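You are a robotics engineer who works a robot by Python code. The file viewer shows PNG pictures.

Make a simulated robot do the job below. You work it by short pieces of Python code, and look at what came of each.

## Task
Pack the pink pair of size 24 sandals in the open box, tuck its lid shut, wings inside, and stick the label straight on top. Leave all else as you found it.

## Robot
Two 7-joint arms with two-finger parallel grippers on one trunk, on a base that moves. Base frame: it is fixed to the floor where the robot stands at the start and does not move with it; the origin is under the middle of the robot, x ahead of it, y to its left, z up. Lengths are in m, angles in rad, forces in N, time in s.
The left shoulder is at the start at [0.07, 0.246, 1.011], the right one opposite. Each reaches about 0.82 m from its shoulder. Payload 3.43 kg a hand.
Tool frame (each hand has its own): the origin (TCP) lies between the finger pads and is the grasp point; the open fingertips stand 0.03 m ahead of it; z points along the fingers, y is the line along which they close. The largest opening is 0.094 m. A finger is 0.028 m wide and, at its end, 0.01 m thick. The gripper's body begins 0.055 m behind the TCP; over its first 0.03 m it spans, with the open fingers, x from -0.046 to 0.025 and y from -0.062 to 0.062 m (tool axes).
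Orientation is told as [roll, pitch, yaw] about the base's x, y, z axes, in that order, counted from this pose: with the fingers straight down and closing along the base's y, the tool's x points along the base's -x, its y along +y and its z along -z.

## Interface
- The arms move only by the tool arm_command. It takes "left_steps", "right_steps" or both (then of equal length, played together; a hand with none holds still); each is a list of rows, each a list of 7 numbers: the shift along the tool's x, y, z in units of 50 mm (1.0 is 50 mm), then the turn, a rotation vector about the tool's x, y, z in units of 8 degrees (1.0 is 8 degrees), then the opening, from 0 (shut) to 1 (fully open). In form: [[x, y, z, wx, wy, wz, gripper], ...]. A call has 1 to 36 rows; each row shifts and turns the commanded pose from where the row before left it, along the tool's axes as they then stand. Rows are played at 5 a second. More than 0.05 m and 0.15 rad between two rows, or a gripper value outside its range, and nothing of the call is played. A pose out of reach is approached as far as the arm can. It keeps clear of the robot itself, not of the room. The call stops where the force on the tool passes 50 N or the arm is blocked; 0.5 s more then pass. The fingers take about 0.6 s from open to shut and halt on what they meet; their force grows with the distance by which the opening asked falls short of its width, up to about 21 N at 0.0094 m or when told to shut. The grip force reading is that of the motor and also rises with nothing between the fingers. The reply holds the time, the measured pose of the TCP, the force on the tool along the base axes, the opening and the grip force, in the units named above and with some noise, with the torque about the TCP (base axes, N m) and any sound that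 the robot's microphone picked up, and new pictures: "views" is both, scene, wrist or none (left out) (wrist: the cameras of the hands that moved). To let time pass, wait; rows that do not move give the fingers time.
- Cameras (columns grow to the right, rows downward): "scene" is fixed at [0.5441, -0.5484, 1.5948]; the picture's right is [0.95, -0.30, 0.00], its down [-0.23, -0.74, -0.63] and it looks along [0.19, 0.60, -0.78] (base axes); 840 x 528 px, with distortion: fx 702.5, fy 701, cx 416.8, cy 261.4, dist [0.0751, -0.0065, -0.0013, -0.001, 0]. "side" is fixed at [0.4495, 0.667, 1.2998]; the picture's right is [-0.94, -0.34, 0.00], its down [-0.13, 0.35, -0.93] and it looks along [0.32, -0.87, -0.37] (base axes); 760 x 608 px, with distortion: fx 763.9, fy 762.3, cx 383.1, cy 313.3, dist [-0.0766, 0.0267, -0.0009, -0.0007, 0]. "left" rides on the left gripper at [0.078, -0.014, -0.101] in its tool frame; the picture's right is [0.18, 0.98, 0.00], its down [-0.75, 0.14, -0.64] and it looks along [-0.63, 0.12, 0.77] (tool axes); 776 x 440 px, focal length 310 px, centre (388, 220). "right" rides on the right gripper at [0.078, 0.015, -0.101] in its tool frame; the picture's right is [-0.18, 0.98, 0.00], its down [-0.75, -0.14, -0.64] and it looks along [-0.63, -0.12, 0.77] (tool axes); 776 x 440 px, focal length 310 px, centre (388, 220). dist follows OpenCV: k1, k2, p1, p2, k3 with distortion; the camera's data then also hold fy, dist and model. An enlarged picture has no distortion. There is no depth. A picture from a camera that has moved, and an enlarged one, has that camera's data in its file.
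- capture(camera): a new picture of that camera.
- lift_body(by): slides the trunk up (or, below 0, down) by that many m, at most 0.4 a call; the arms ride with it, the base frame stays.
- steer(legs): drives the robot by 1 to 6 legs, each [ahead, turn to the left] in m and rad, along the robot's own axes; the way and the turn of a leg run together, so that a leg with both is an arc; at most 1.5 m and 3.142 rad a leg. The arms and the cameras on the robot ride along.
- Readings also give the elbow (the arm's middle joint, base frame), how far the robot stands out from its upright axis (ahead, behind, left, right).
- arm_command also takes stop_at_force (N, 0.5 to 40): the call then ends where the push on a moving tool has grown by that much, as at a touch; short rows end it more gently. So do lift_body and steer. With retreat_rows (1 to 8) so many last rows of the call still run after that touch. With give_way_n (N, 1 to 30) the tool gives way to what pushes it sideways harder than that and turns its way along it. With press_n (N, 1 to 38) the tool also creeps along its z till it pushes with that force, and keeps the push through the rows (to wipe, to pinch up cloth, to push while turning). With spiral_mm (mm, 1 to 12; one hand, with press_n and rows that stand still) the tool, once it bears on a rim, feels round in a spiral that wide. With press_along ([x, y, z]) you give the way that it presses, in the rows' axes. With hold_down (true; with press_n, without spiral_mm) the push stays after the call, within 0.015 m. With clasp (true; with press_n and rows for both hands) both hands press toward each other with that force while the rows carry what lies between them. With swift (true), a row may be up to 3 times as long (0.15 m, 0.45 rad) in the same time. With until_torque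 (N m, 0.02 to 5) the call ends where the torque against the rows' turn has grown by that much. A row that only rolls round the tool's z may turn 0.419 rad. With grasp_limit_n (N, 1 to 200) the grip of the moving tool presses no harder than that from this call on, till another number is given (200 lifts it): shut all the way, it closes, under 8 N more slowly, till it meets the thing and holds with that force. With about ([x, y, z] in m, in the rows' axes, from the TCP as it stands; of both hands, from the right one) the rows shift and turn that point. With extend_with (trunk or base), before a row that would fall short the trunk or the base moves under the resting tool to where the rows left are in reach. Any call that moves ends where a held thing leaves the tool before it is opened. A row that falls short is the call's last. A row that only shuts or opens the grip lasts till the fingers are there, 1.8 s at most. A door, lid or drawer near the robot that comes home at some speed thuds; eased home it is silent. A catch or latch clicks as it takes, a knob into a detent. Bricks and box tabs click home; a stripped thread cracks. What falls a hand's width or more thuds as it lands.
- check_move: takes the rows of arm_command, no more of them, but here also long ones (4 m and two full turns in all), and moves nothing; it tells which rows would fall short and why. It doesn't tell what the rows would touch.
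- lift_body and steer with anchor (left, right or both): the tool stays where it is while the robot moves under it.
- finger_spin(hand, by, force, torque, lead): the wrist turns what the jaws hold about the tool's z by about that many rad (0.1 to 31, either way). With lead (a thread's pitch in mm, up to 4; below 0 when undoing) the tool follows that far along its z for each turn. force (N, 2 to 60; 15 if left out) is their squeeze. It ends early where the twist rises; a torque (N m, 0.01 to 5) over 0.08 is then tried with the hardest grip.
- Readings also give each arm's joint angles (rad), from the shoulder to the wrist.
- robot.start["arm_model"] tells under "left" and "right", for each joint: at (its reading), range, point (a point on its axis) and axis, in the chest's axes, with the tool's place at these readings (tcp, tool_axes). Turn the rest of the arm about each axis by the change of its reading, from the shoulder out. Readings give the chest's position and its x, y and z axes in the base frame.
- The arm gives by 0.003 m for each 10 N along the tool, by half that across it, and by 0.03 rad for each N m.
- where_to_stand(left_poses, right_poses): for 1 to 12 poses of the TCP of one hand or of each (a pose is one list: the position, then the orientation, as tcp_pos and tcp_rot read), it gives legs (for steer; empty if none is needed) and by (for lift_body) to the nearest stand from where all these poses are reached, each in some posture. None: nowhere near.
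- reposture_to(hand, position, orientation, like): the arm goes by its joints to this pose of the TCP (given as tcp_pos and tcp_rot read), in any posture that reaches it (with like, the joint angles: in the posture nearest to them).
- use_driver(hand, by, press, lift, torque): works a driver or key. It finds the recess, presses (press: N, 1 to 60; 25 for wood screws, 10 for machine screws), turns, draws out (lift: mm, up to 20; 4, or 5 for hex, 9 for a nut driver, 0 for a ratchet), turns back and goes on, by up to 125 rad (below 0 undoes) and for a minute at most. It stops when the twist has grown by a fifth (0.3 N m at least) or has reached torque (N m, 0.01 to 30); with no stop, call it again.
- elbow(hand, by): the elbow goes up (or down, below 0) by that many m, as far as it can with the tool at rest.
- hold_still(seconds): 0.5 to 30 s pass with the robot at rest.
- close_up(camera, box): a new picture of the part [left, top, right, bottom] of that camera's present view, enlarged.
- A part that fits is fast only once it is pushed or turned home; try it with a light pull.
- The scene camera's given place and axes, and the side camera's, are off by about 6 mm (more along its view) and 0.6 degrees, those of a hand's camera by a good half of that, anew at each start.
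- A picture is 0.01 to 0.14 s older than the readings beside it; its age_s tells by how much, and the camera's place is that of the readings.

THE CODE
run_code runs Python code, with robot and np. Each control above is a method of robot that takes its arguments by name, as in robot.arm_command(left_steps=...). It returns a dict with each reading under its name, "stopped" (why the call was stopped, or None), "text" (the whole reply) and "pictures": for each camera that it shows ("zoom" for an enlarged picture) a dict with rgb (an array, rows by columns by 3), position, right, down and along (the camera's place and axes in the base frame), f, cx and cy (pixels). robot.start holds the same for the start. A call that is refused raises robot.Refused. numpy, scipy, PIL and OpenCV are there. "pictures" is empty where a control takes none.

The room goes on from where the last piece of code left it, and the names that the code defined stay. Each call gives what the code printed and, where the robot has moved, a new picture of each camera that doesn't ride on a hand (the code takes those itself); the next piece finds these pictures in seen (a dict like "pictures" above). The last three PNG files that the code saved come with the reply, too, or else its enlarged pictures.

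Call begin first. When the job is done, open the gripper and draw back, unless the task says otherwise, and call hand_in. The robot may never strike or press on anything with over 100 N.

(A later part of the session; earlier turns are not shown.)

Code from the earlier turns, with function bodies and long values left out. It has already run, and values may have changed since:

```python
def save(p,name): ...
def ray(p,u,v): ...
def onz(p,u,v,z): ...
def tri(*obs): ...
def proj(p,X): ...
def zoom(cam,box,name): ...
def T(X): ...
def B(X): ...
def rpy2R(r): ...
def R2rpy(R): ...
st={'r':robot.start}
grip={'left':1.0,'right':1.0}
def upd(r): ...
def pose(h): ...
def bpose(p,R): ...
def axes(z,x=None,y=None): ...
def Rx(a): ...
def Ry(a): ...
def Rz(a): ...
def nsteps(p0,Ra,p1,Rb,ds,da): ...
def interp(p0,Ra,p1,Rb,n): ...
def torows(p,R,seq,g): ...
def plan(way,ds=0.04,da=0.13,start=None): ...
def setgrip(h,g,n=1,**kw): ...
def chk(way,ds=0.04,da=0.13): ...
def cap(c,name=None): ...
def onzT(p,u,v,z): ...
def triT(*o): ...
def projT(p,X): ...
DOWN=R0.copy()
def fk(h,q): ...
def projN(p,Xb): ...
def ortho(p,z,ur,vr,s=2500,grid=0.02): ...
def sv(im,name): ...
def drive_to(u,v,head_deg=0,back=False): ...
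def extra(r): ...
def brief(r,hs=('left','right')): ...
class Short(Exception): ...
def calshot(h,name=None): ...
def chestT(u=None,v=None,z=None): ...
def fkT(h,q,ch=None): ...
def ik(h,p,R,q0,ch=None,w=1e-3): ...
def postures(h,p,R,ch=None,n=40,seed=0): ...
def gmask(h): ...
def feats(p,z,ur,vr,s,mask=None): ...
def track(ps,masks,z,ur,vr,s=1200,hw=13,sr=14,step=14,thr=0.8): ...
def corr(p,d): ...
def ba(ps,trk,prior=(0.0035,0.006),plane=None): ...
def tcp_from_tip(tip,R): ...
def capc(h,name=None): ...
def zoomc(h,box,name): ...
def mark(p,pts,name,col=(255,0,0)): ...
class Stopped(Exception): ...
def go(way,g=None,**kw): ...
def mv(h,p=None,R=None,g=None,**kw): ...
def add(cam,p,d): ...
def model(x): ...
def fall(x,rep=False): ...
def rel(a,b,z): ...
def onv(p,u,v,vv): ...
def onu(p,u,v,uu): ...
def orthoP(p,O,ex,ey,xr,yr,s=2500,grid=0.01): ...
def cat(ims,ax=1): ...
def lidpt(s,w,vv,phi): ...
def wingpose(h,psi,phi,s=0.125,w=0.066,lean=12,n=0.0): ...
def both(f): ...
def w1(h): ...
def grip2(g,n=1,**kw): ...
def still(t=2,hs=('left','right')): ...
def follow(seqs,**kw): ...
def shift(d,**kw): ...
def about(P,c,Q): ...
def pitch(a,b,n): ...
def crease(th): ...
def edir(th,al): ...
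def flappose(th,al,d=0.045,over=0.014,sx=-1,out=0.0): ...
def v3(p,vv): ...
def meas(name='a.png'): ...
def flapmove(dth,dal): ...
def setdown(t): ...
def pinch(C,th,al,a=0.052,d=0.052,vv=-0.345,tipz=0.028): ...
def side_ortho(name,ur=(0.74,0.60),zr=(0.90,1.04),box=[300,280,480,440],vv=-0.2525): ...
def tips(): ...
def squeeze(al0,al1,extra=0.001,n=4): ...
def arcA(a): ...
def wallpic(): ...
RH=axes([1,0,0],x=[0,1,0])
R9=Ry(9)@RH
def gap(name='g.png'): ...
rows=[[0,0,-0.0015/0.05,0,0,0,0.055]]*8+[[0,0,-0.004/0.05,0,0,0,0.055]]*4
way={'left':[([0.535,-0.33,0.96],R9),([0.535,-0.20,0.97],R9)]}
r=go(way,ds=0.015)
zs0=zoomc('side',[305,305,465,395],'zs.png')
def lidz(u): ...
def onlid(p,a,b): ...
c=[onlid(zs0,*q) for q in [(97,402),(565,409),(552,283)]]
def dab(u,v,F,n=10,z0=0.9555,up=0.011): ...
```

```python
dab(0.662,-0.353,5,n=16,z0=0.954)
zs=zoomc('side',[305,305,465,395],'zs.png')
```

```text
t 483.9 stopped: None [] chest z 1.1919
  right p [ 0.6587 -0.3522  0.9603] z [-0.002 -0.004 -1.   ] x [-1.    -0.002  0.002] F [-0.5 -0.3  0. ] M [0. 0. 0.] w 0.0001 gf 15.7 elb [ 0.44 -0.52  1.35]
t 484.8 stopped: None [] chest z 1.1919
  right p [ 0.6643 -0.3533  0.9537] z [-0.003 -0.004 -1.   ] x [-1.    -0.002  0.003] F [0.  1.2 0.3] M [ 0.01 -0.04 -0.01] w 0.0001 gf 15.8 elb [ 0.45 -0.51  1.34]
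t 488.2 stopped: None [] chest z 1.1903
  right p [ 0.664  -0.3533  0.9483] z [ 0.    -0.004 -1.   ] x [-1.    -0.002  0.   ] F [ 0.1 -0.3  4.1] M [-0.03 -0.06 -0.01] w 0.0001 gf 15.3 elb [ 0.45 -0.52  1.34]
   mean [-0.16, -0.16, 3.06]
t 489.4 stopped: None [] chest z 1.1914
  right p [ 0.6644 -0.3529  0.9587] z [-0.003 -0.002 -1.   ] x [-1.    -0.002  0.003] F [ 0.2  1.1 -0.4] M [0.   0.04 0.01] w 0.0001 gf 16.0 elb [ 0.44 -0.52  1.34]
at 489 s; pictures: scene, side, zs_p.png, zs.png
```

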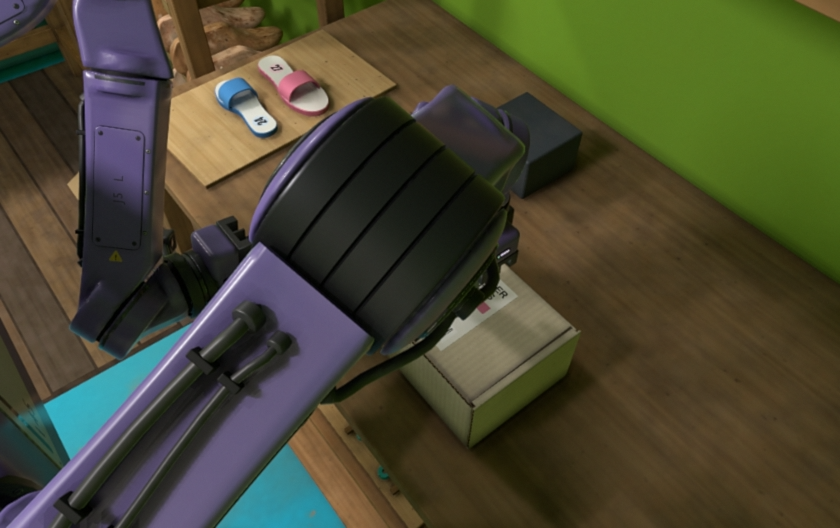

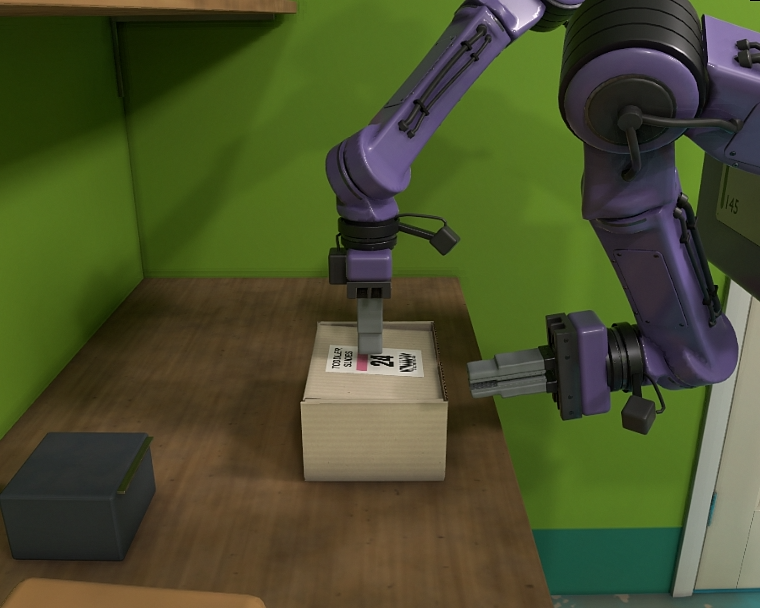

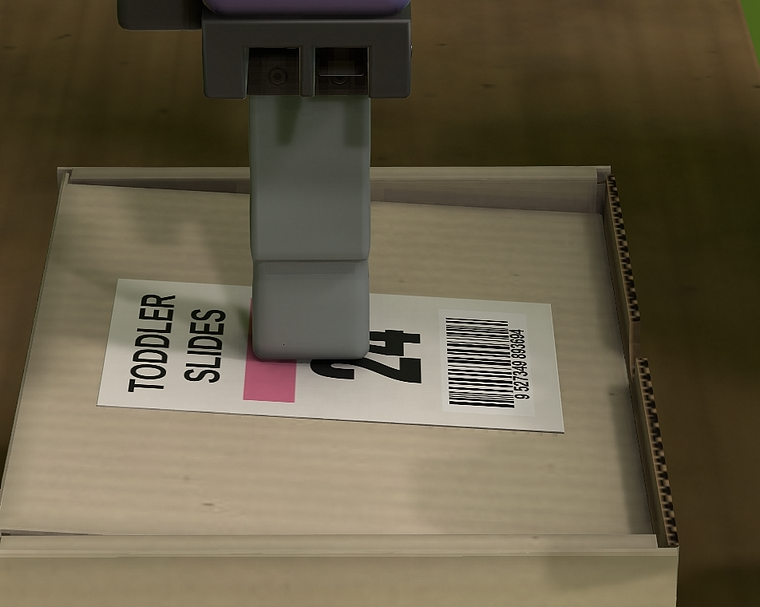

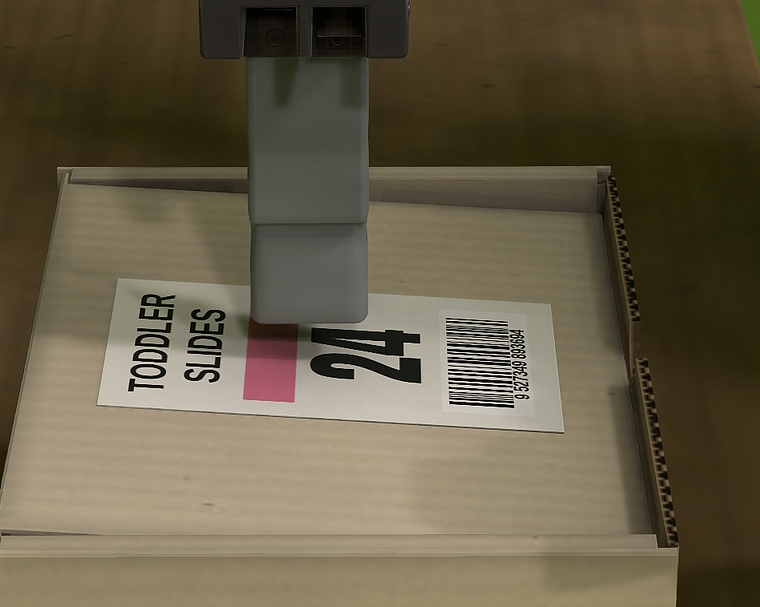

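```python
r=go({'right':[([0.70,-0.37,1.0],DOWN),([0.72,-0.44,1.03],DOWN)]},ds=0.015)
r=go({'left':[([0.53,-0.33,0.95],R9),([0.53,-0.385,0.945],R9)]},ds=0.015)
zl=zoomc('left',[180,0,480,260],'zl.png')
zs=zoomc('side',[400,325,460,410],'zs.png')
pl=capc('left','l0.png')
```

```text
t 491.9 stopped: None [] chest z 1.1929
  right p [ 0.7178 -0.4397  1.0282] z [ 0.002  0.007 -1.   ] x [-1.     0.002 -0.002] F [ 0.3  0.8 -0.6] M [ 0.01 -0.   -0.03] w 0.0001 gf 15.1 elb [ 0.43 -0.57  1.35]
t 495.2 stopped: None [] chest z 1.1946
  left p [ 0.5295 -0.3869  0.9463] z [ 0.988  0.002 -0.151] x [-0.001  1.     0.004] F [-0.3  0.1 -0.7] M [-0.05 -0.01  0.01] w 0.0058 gf 0.0 elb [ 0.47 -0.15  1.18]
at 495 s; pictures: scene, side, zl.png, zs.png, l0.png
```

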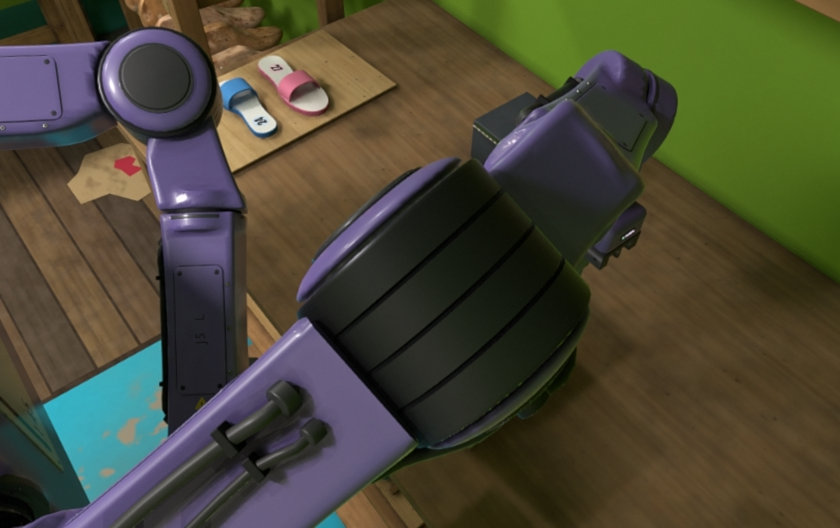

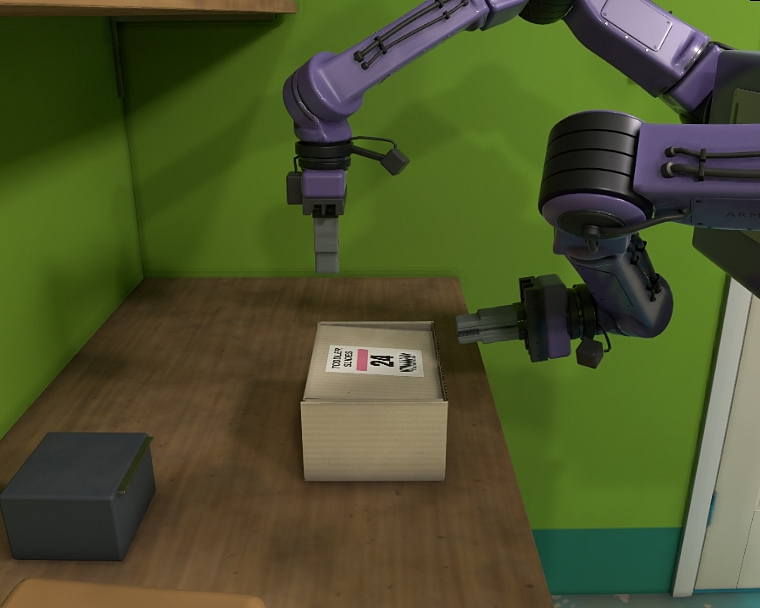

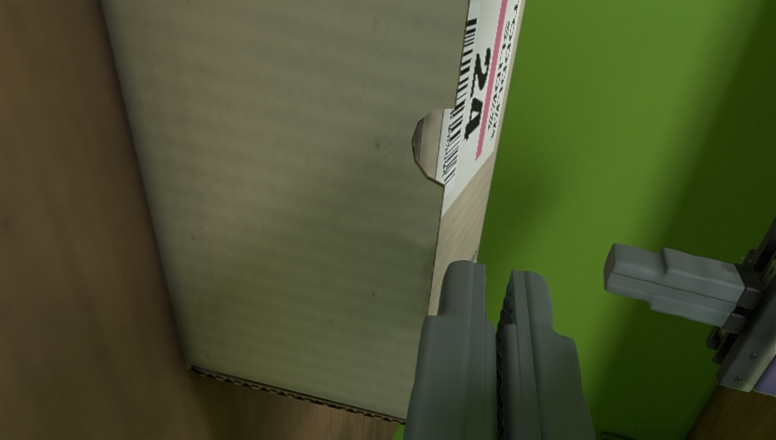

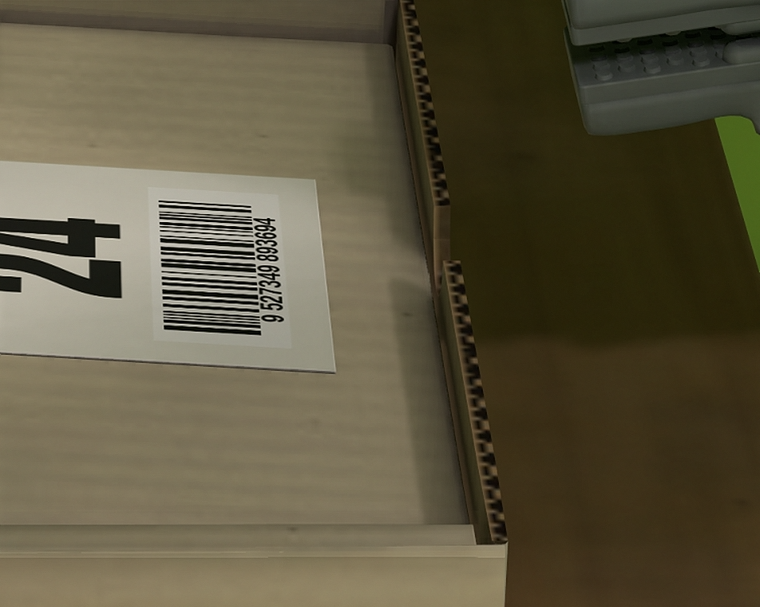

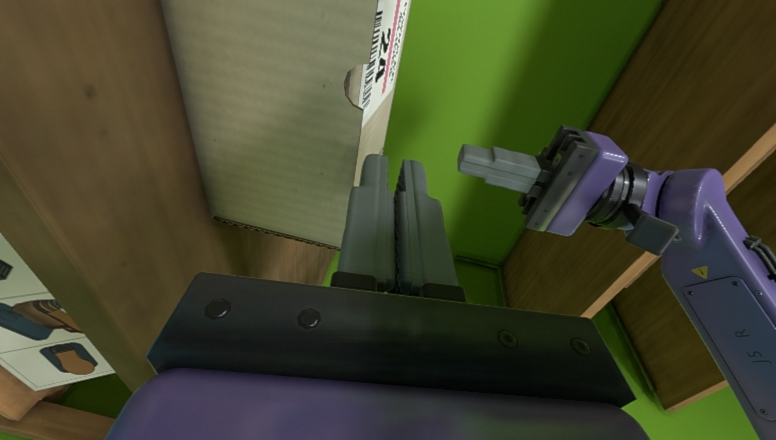

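```python
zl=zoomc('left',[320,50,400,125],'zl.png')
o=orthoP(zl,[0.581,0,0],[0,-1,0],[0,0,1],(0.33,0.38),(0.90,0.93),s=15000,grid=0.005); sv(o,'o.png')
```

```text
at 495 s; pictures: zl.png, o.png
```

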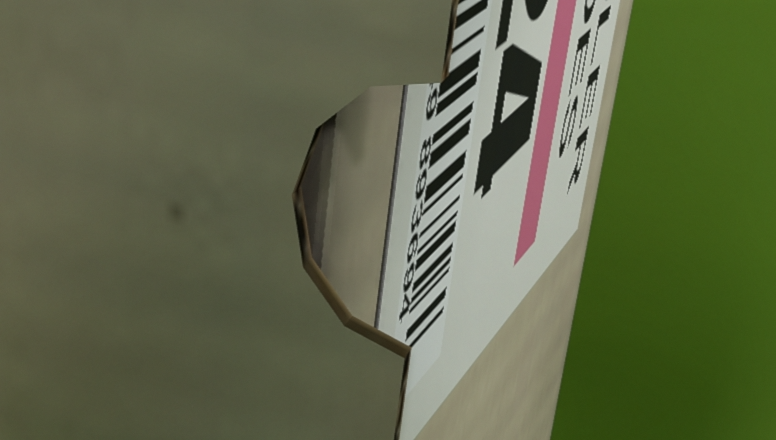

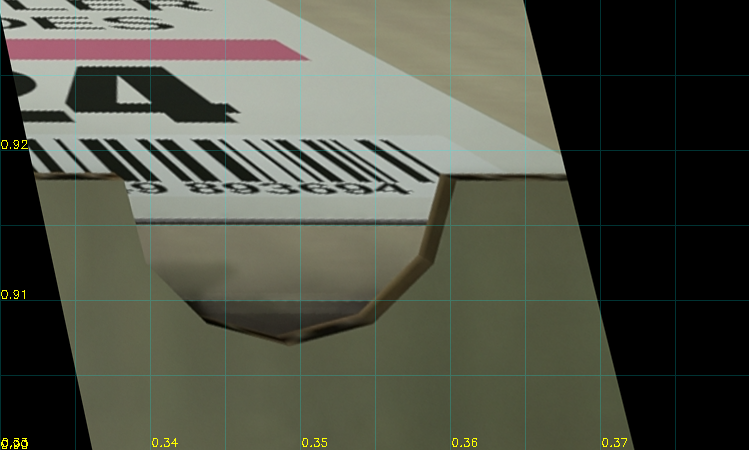

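```python
RN=Rx(60)@RH
print(RN)
wN=0.04
cN=np.array([-0.014,-wN/2-0.010,0.030])
def tcp_for(c,R=None):
    R=RN if R is None else R
    return np.array(c)-R@cN
P0=tcp_for([0.565,-0.352,0.915]); print(P0)
way={'left':[([0.53,-0.385,0.95],Rx(30)@RH),(P0,RN),(P0+[0.025,0,0],RN)]}
chk(way)
chk({'right':[([0.742,-0.354,0.97],DOWN),([0.742,-0.354,0.95],DOWN)]})
print(st['r']['left_joint angles'])
```

```text
[[ 0.     0.     1.   ]
 [ 0.5   -0.866  0.   ]
 [ 0.866  0.5    0.   ]]
[ 0.535  -0.371   0.9421]
every row is in reach
every row is in reach
[1.581, -0.321, 0.915, 1.796, -1.78, -2.527, 1.791]
at 495 s; pictures: scene, side
```

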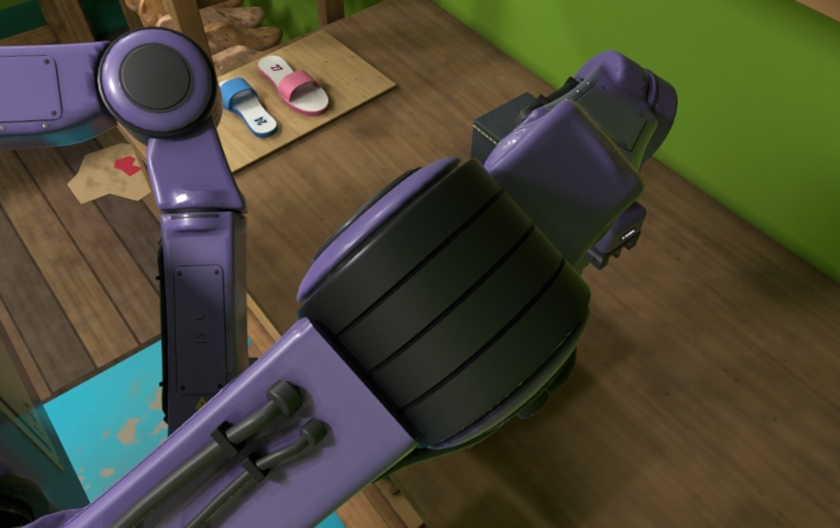

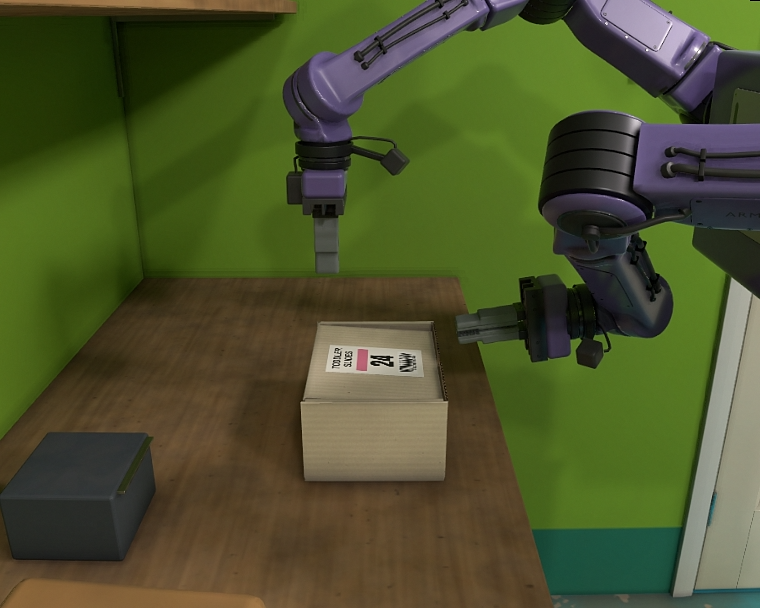

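```python
RN=Rx(-60)@RH
cN=np.array([0.014,-wN/2-0.010,0.030])
P0=tcp_for([0.565,-0.352,0.915]); print(P0)
way={'left':[([0.53,-0.36,0.95],Rx(-30)@RH),(P0,RN)]}
chk(way)
setgrip('left',wN/0.094)
r=go(way,ds=0.012)
print(r['left_joint angles'])
pl=capc('left','l0.png')
zs=zoomc('side',[400,310,500,410],'zs.png')
```

```text
[ 0.535  -0.333   0.9421]
every row is in reach
t 495.7 stopped: None [] chest z 1.1946
  left p [ 0.5297 -0.3869  0.9462] z [ 0.988  0.002 -0.151] x [-0.001  1.     0.004] F [ 0.5 -0.6 -0.1] M [0.01 0.05 0.  ] w 0.0403 gf 0.1 elb [ 0.47 -0.15  1.18]
t 498.9 stopped: None [] chest z 1.1909
  left p [ 0.5354 -0.3326  0.9416] z [ 1.    -0.001 -0.002] x [-0.001  0.498 -0.867] F [ 0.1  0.3 -0.1] M [-0.01  0.04  0.  ] w 0.0403 gf 0.1 elb [ 0.46 -0.03  1.05]
[1.105, 0.112, 1.112, 1.899, -2.564, -2.618, 2.431]
at 499 s; pictures: scene, side, l0.png, zs.png
```

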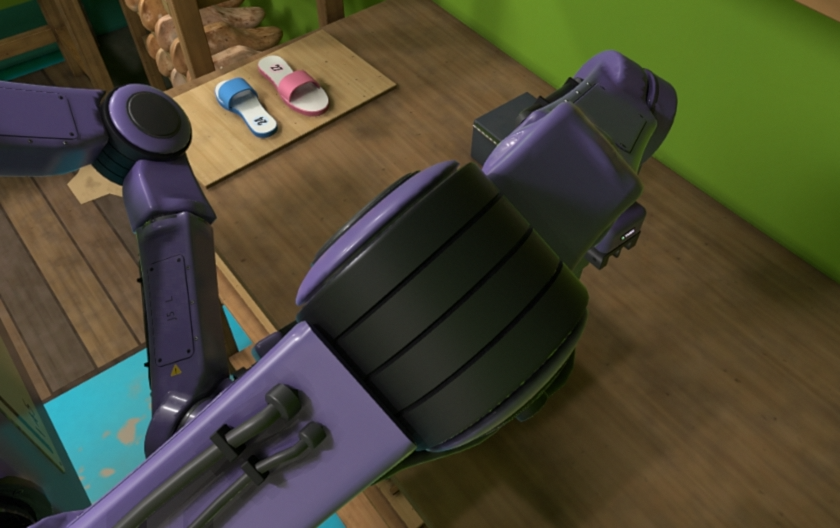

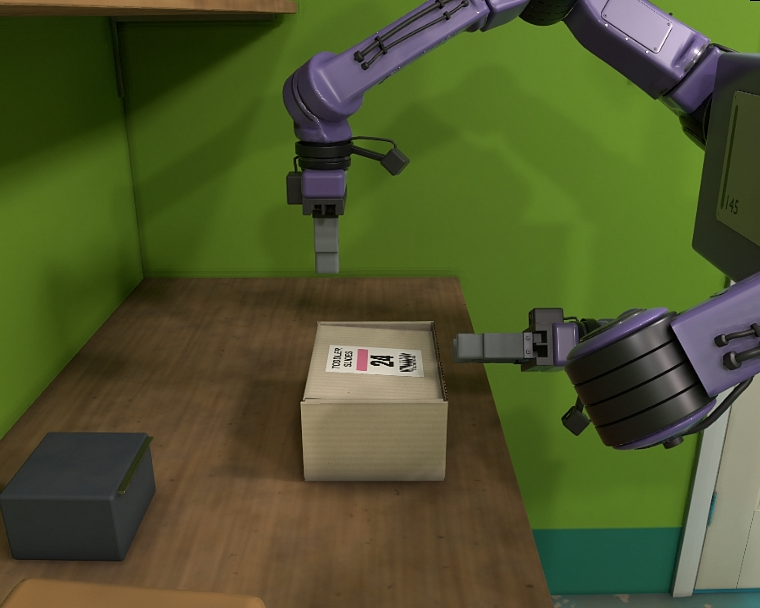

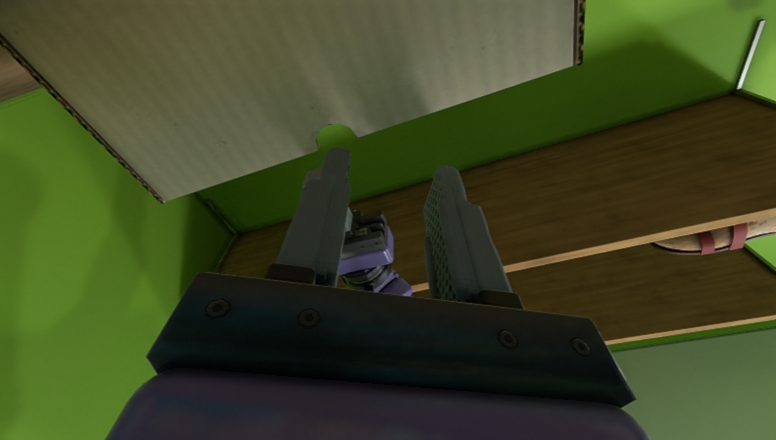

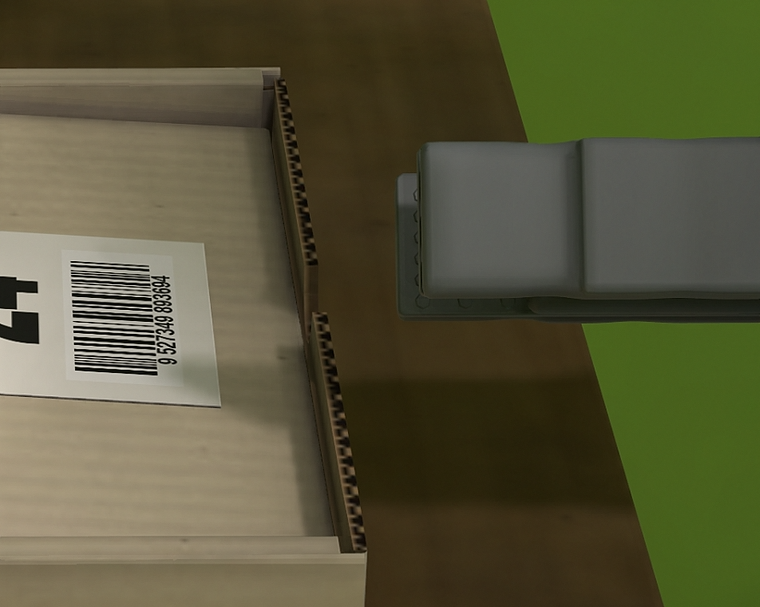

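```python
r=go({'right':[([0.742,-0.354,0.98],DOWN),([0.742,-0.354,0.958],DOWN)]},ds=0.012)
zs=zoomc('side',[280,300,400,400],'zs.png')
zl=zoomc('left',[290,105,380,185],'zl.png')
print(pose('left'))
```

```text
t 501.7 stopped: None [] chest z 1.1909
  right p [ 0.7433 -0.3553  0.9596] z [ 0.005 -0.    -1.   ] x [-1.     0.001 -0.005] F [ 0.4 -0.4 -0.4] M [-0.07 -0.02  0.02] w 0.0001 gf 15.5 elb [ 0.47 -0.5   1.29]
(array([ 0.5357, -0.3326,  0.9416]), array([[-0.001 ,  0.0041,  1.    ],
       [ 0.4993,  0.8664, -0.003 ],
       [-0.8664,  0.4993, -0.0029]]))
at 502 s; pictures: scene, side, zs.png, zl.png
```

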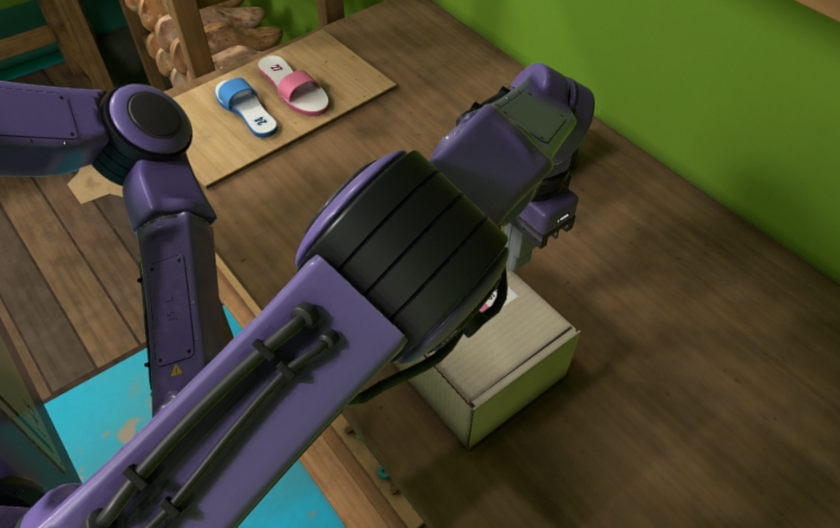

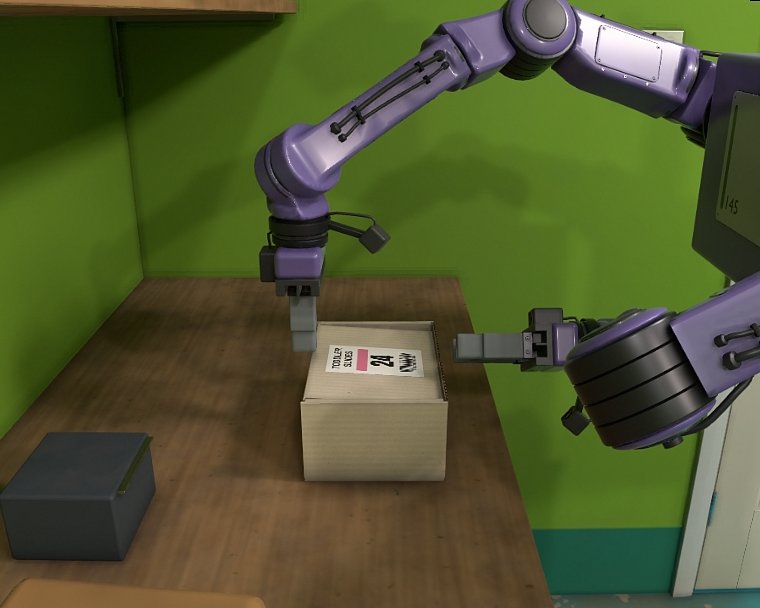

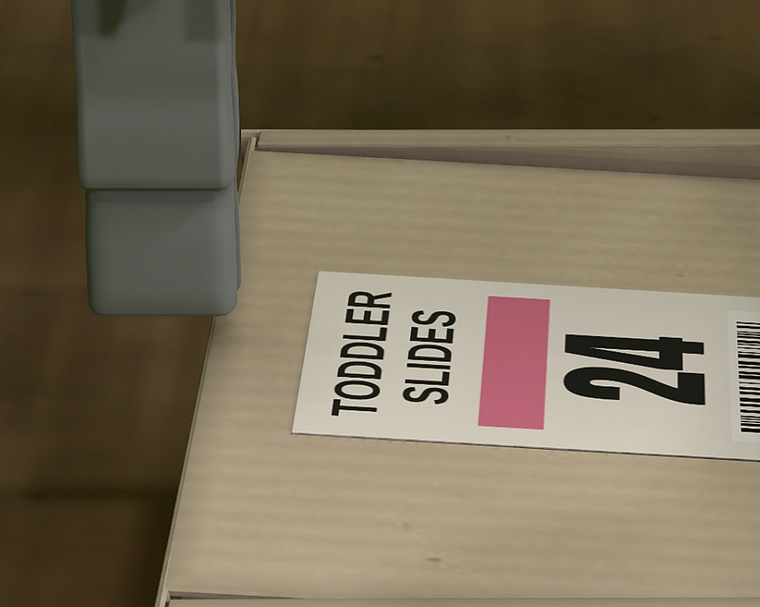

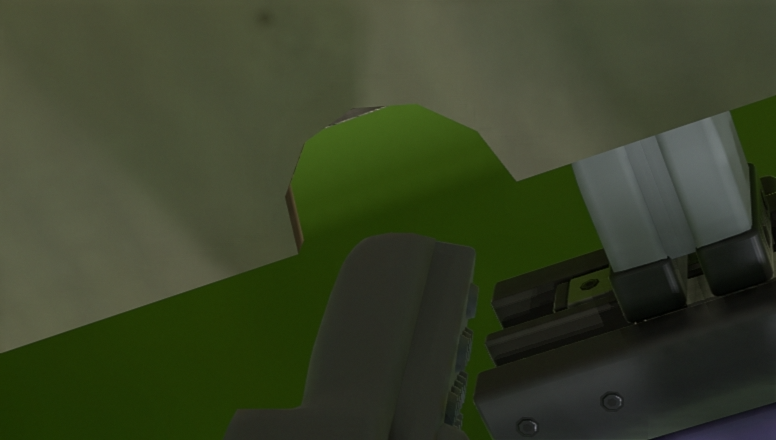

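```python
p,R=pose('left')
print('notch',onu(zl,298,254,0.581),onu(zl,517,181,0.581),onu(zl,362,107,0.581))
print('finger inner corner seen',onu(zl,474,247,p[0]+0.029),'model',p+R@np.array([0.014,-0.02-0.001,0.029]))
print('finger outer corner model',p+R@cN, 'pix',projT(zl,p+R@cN),projT(zl,p+R@np.array([0.014,-0.02,0.03])))
```

```text
notch [ 0.581  -0.3638  0.9183] [ 0.581  -0.3414  0.9183] [ 0.581  -0.3517  0.9073]
finger inner corner seen [ 0.5647 -0.3429  0.9159] model [ 0.5646 -0.3439  0.9189]
finger outer corner model [ 0.5656 -0.3517  0.9144] pix [372.494 257.917] [490.5747 277.6941]
at 502 s; pictures: none, as the robot has not moved
```

```python
r=shift({'right':[-0.003,0.001,-0.005]})
r=upd(robot.arm_command(right_steps=[[0,0,0,0,0,0,0.0]]*10,press_n=6,hold_down=True)); brief(r,['right'])
r=mv('left',tcp_for([0.576,-0.355,0.9148]),RN,ds=0.004)
still(1)
def cpos():
    p,R=pose('left'); return p+R@cN
print(cpos())
zl=zoomc('left',[290,105,380,185],'zl.png')
zs=zoomc('side',[400,310,500,410],'zs.png')
```

```text
t 502.4 stopped: None [] chest z 1.1909
  right p [ 0.7401 -0.3541  0.9544] z [ 0.008 -0.003 -1.   ] x [-1.     0.001 -0.008] F [-0.4 -0.3 -0.5] M [-0.01  0.01  0.02] w 0.0001 gf 16.1 elb [ 0.47 -0.5   1.29]
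t 504.6 stopped: None [] chest z 1.1914
  right p [ 0.7405 -0.3547  0.9503] z [ 0.008 -0.003 -1.   ] x [-1.    -0.001 -0.008] F [ 0.8 -0.7  5.1] M [ 0.    0.04 -0.01] w 0.0001 gf 15.7 elb [ 0.47 -0.5   1.28]
t 505.7 stopped: None [] chest z 1.1914
  left p [ 0.5465 -0.3362  0.9405] z [ 1.    -0.    -0.001] x [-0.001  0.5   -0.866] F [0.3 0.6 0.6] M [-0.01  0.01  0.02] w 0.0403 gf 0.1 elb [ 0.46 -0.04  1.05]
   mean left F [ 0.02  0.63 -0.1 ] M [0.035 0.008 0.01 ] p [ 0.5465 -0.3364  0.9403]
   mean right F [0.  0.  5.6] M [-0.046  0.049  0.04 ] p [ 0.7405 -0.3547  0.9503]
[ 0.5764 -0.3554  0.9131]
at 507 s; pictures: scene, side, zl.png, zs.png
```

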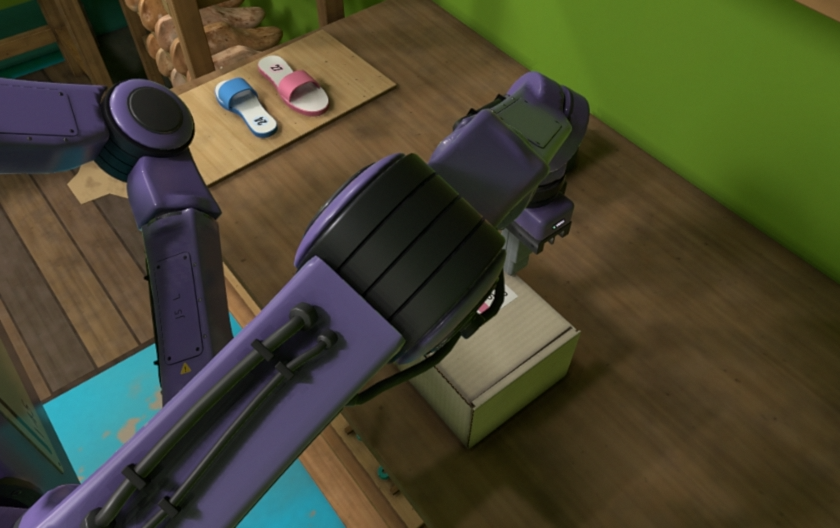

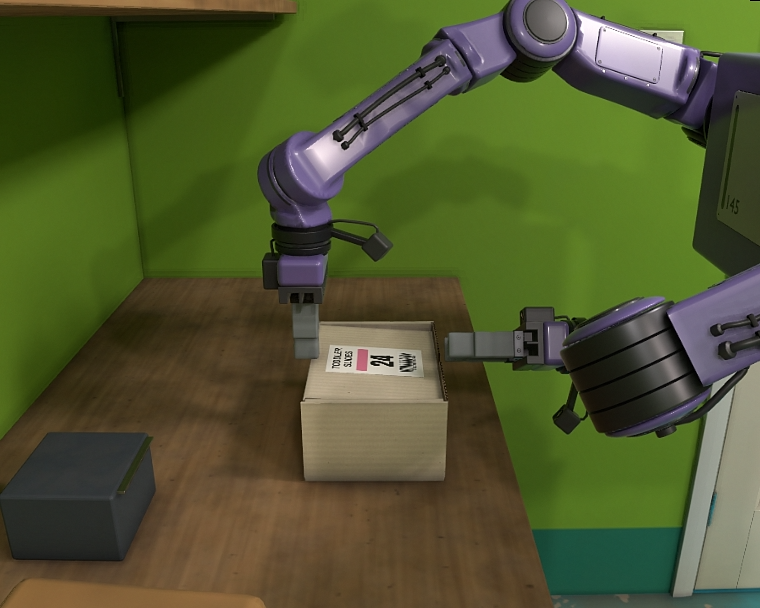

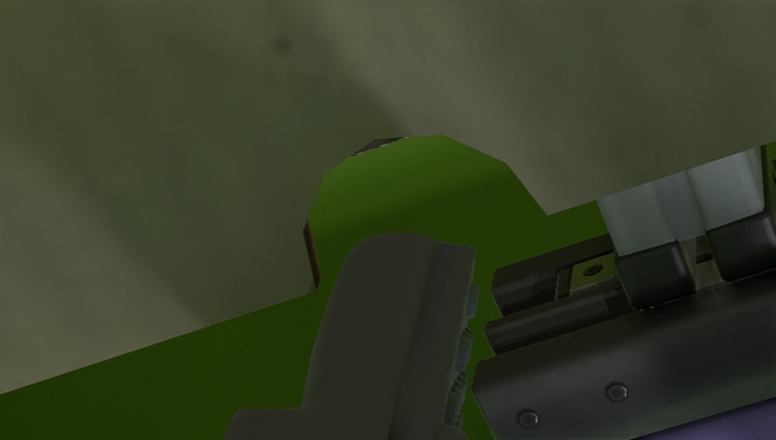

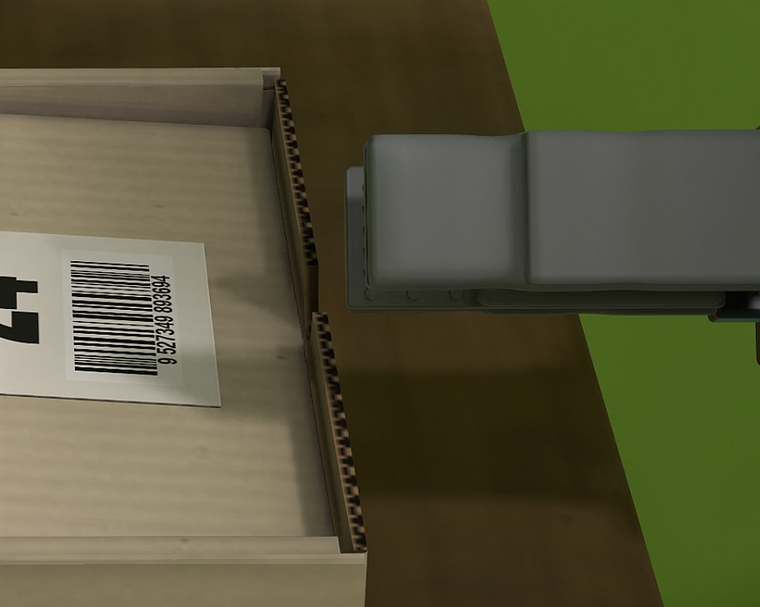

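```python
g=grip['left']
r=shift({'left':[0,0.0008,0.0015]})
r=upd(robot.arm_command(left_steps=[[0,0,0.0006/0.05,0,0,0,g]]*18,stop_at_force=2.5)); brief(r)
still(1); print(cpos())
zl=zoomc('left',[290,105,380,185],'zl.png')
zs=zoomc('side',[400,310,500,410],'zs.png')
```

```text
t 507.2 stopped: None [] chest z 1.1914
  left p [ 0.5453 -0.3348  0.9421] z [ 1.    -0.002 -0.001] x [ 0.     0.501 -0.865] F [-0.3 -0.8 -0.2] M [-0.01 -0.03  0.01] w 0.0403 gf 0.1 elb [ 0.46 -0.04  1.06]
t 511.4 stopped: None [] chest z 1.1914
  left p [ 0.5561 -0.3333  0.9429] z [ 1.    -0.003 -0.001] x [ 0.001  0.497 -0.868] F [ 0.3  0.4 -0.2] M [ 0.03 -0.    0.  ] w 0.0403 gf 0.0 elb [ 0.46 -0.04  1.06]
  right p [ 0.7405 -0.3547  0.9503] z [ 0.008 -0.003 -1.   ] x [-1.    -0.001 -0.008] F [-0.4  0.7  6.7] M [-0.01  0.04 -0.02] w 0.0001 gf 14.9 elb [ 0.47 -0.5   1.28]
   mean left F [ 0.58  0.43 -0.2 ] M [-0.022 -0.003  0.01 ] p [ 0.5562 -0.3334  0.943 ]
   mean right F [-0.51 -0.24  6.2 ] M [ 0.014  0.038 -0.03 ] p [ 0.7405 -0.3547  0.9503]
[ 0.5861 -0.3525  0.9158]
at 512 s; pictures: scene, side, zl.png, zs.png
```

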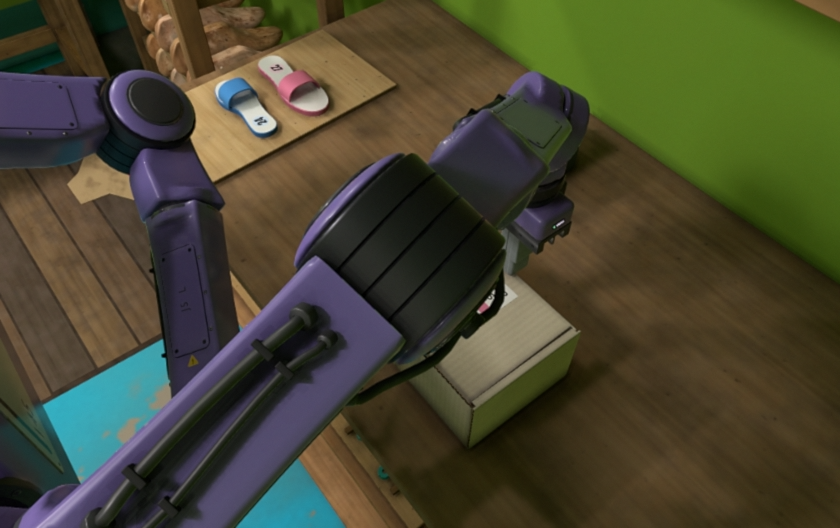

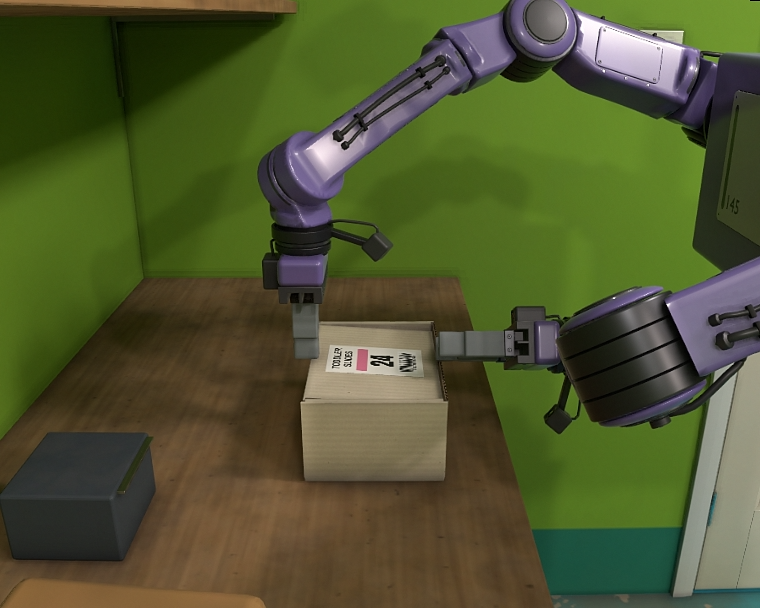

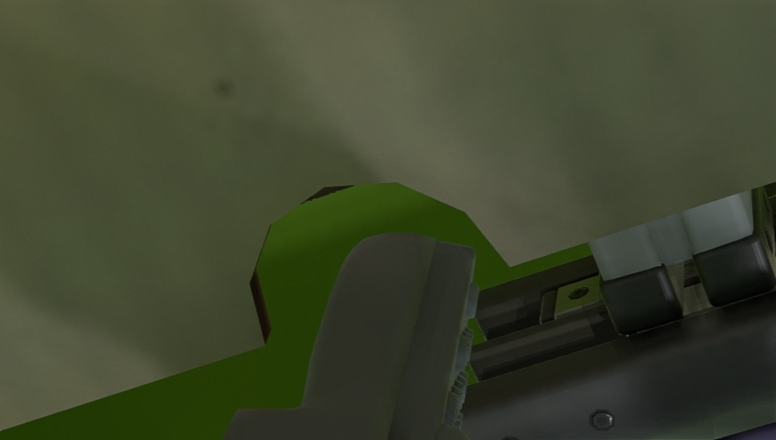

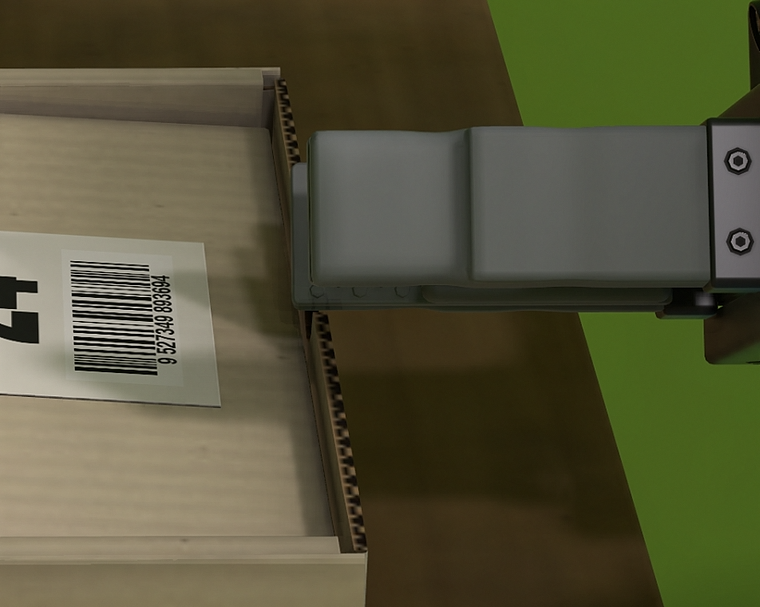

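```python
r=shift({'left':[-0.0045,-0.0015,-0.001]})
still(0.6,('left',)); print(cpos())
zl=zoomc('left',[290,105,380,185],'zl.png')
zs=zoomc('side',[415,335,470,385],'zs.png')
```

```text
t 513.2 stopped: None [] chest z 1.1914
  left p [ 0.5532 -0.3365  0.9405] z [ 1.    -0.003 -0.002] x [ 0.     0.498 -0.867] F [ 0.   0.1 -0.1] M [-0.02  0.01 -0.03] w 0.0403 gf 0.0 elb [ 0.46 -0.04  1.06]
   mean left F [ 0.27  0.75 -0.5 ] M [-0.012  0.026  0.02 ] p [ 0.5528 -0.3363  0.9408]
[ 0.5827 -0.3553  0.9136]
at 514 s; pictures: scene, side, zl.png, zs.png
```

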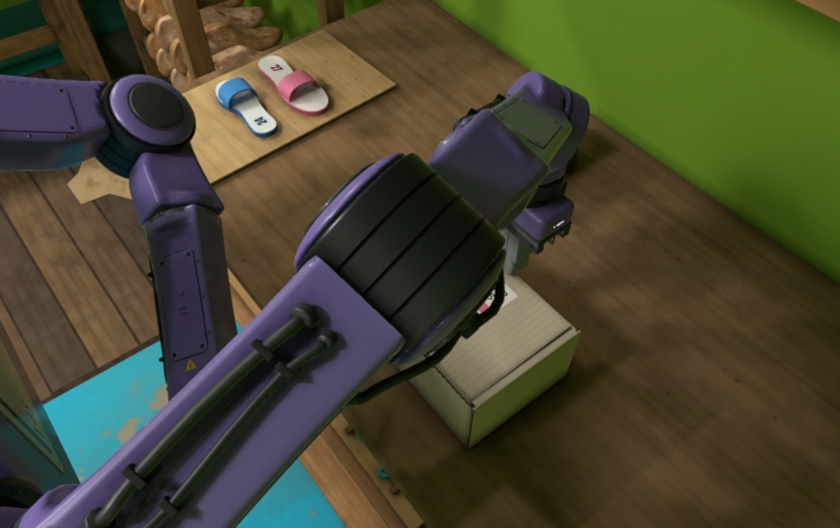

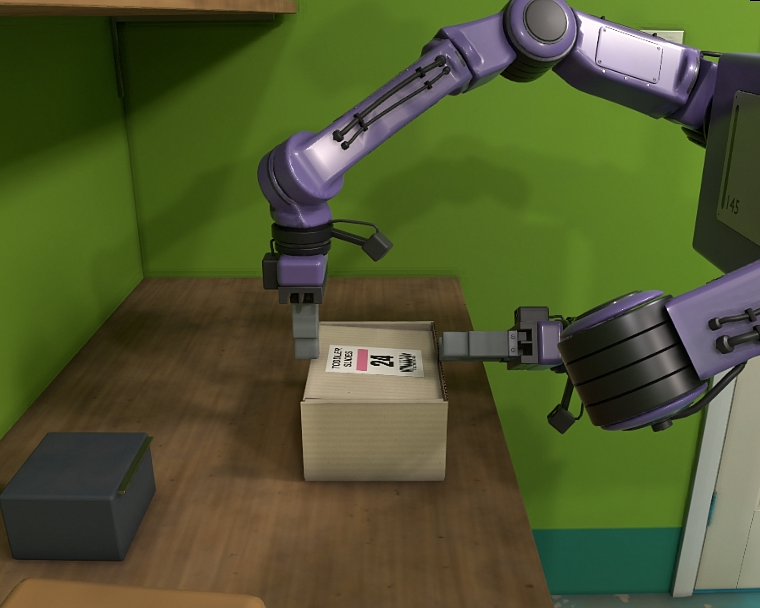

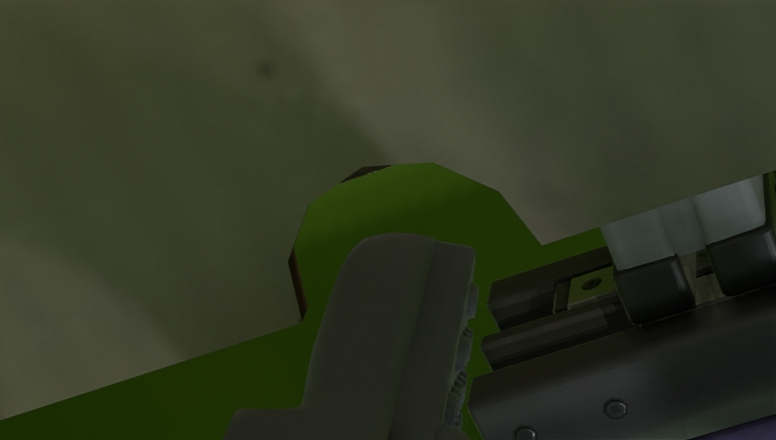

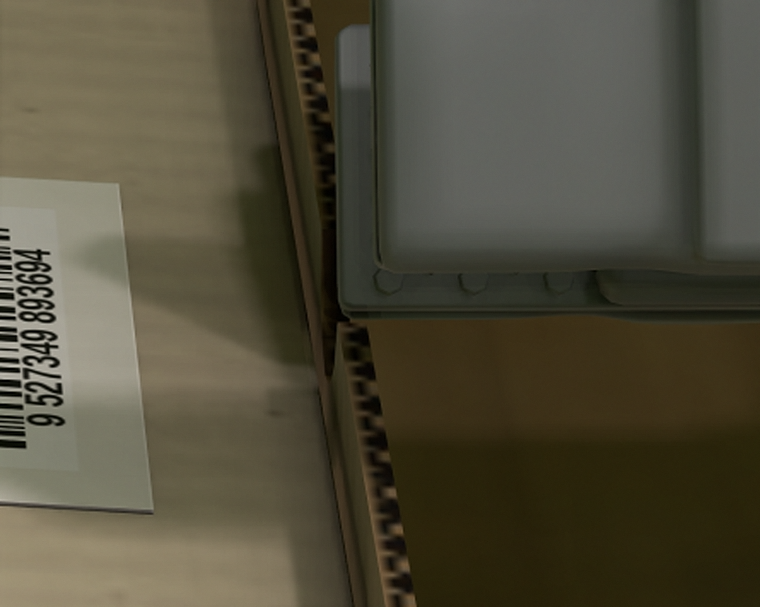

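```python
def creep(h,d,step=0.0004,**kw):
    p,R=pose(h); d=np.array(d,float); n=int(np.ceil(np.linalg.norm(d)/step)); v=R.T@d/n/0.05
    r=upd(robot.arm_command(**{h+'_steps':[[*map(float,v),0,0,0,float(grip[h])]]*n},**kw)); brief(r); return r
r=creep('left',[-0.0004,0,-0.007],stop_at_force=2)
still(1); print(cpos())
zl=zoomc('left',[290,105,380,185],'zl.png')
zs=zoomc('side',[415,335,470,385],'zs.png')
```

```text
t 518.1 stopped: stopped in row 18 (left hand): the force on the tool changed by as much as was asked; the commanded pose now lies on the row's line, as far along as the tool got ["stopped in row 18 (left hand): the force on the tool changed by as much as was asked; the commanded pose now lies on the row's line, as far along as the tool got"] chest z 1.1913
  left p [ 0.5523 -0.3356  0.9363] z [ 1.    -0.002 -0.   ] x [ 0.001  0.498 -0.867] F [ 0.5 -0.2  0.9] M [-0.03 -0.04  0.04] w 0.0398 gf 0.0 elb [ 0.46 -0.04  1.06]
  right p [ 0.7405 -0.3547  0.9503] z [ 0.008 -0.003 -1.   ] x [-1.    -0.001 -0.008] F [ 0.5 -0.9  6.8] M [0.   0.03 0.03] w 0.0001 gf 15.5 elb [ 0.47 -0.5   1.28]
   mean left F [-0.18 -0.79 -0.1 ] M [ 0.009 -0.003  0.02 ] p [ 0.5521 -0.3357  0.9363]
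   mean right F [ 0.85 -1.16  5.8 ] M [-0.021  0.029 -0.01 ] p [ 0.7405 -0.3547  0.9503]
[ 0.582  -0.3547  0.9092]
at 519 s; pictures: scene, side, zl.png, zs.png
```

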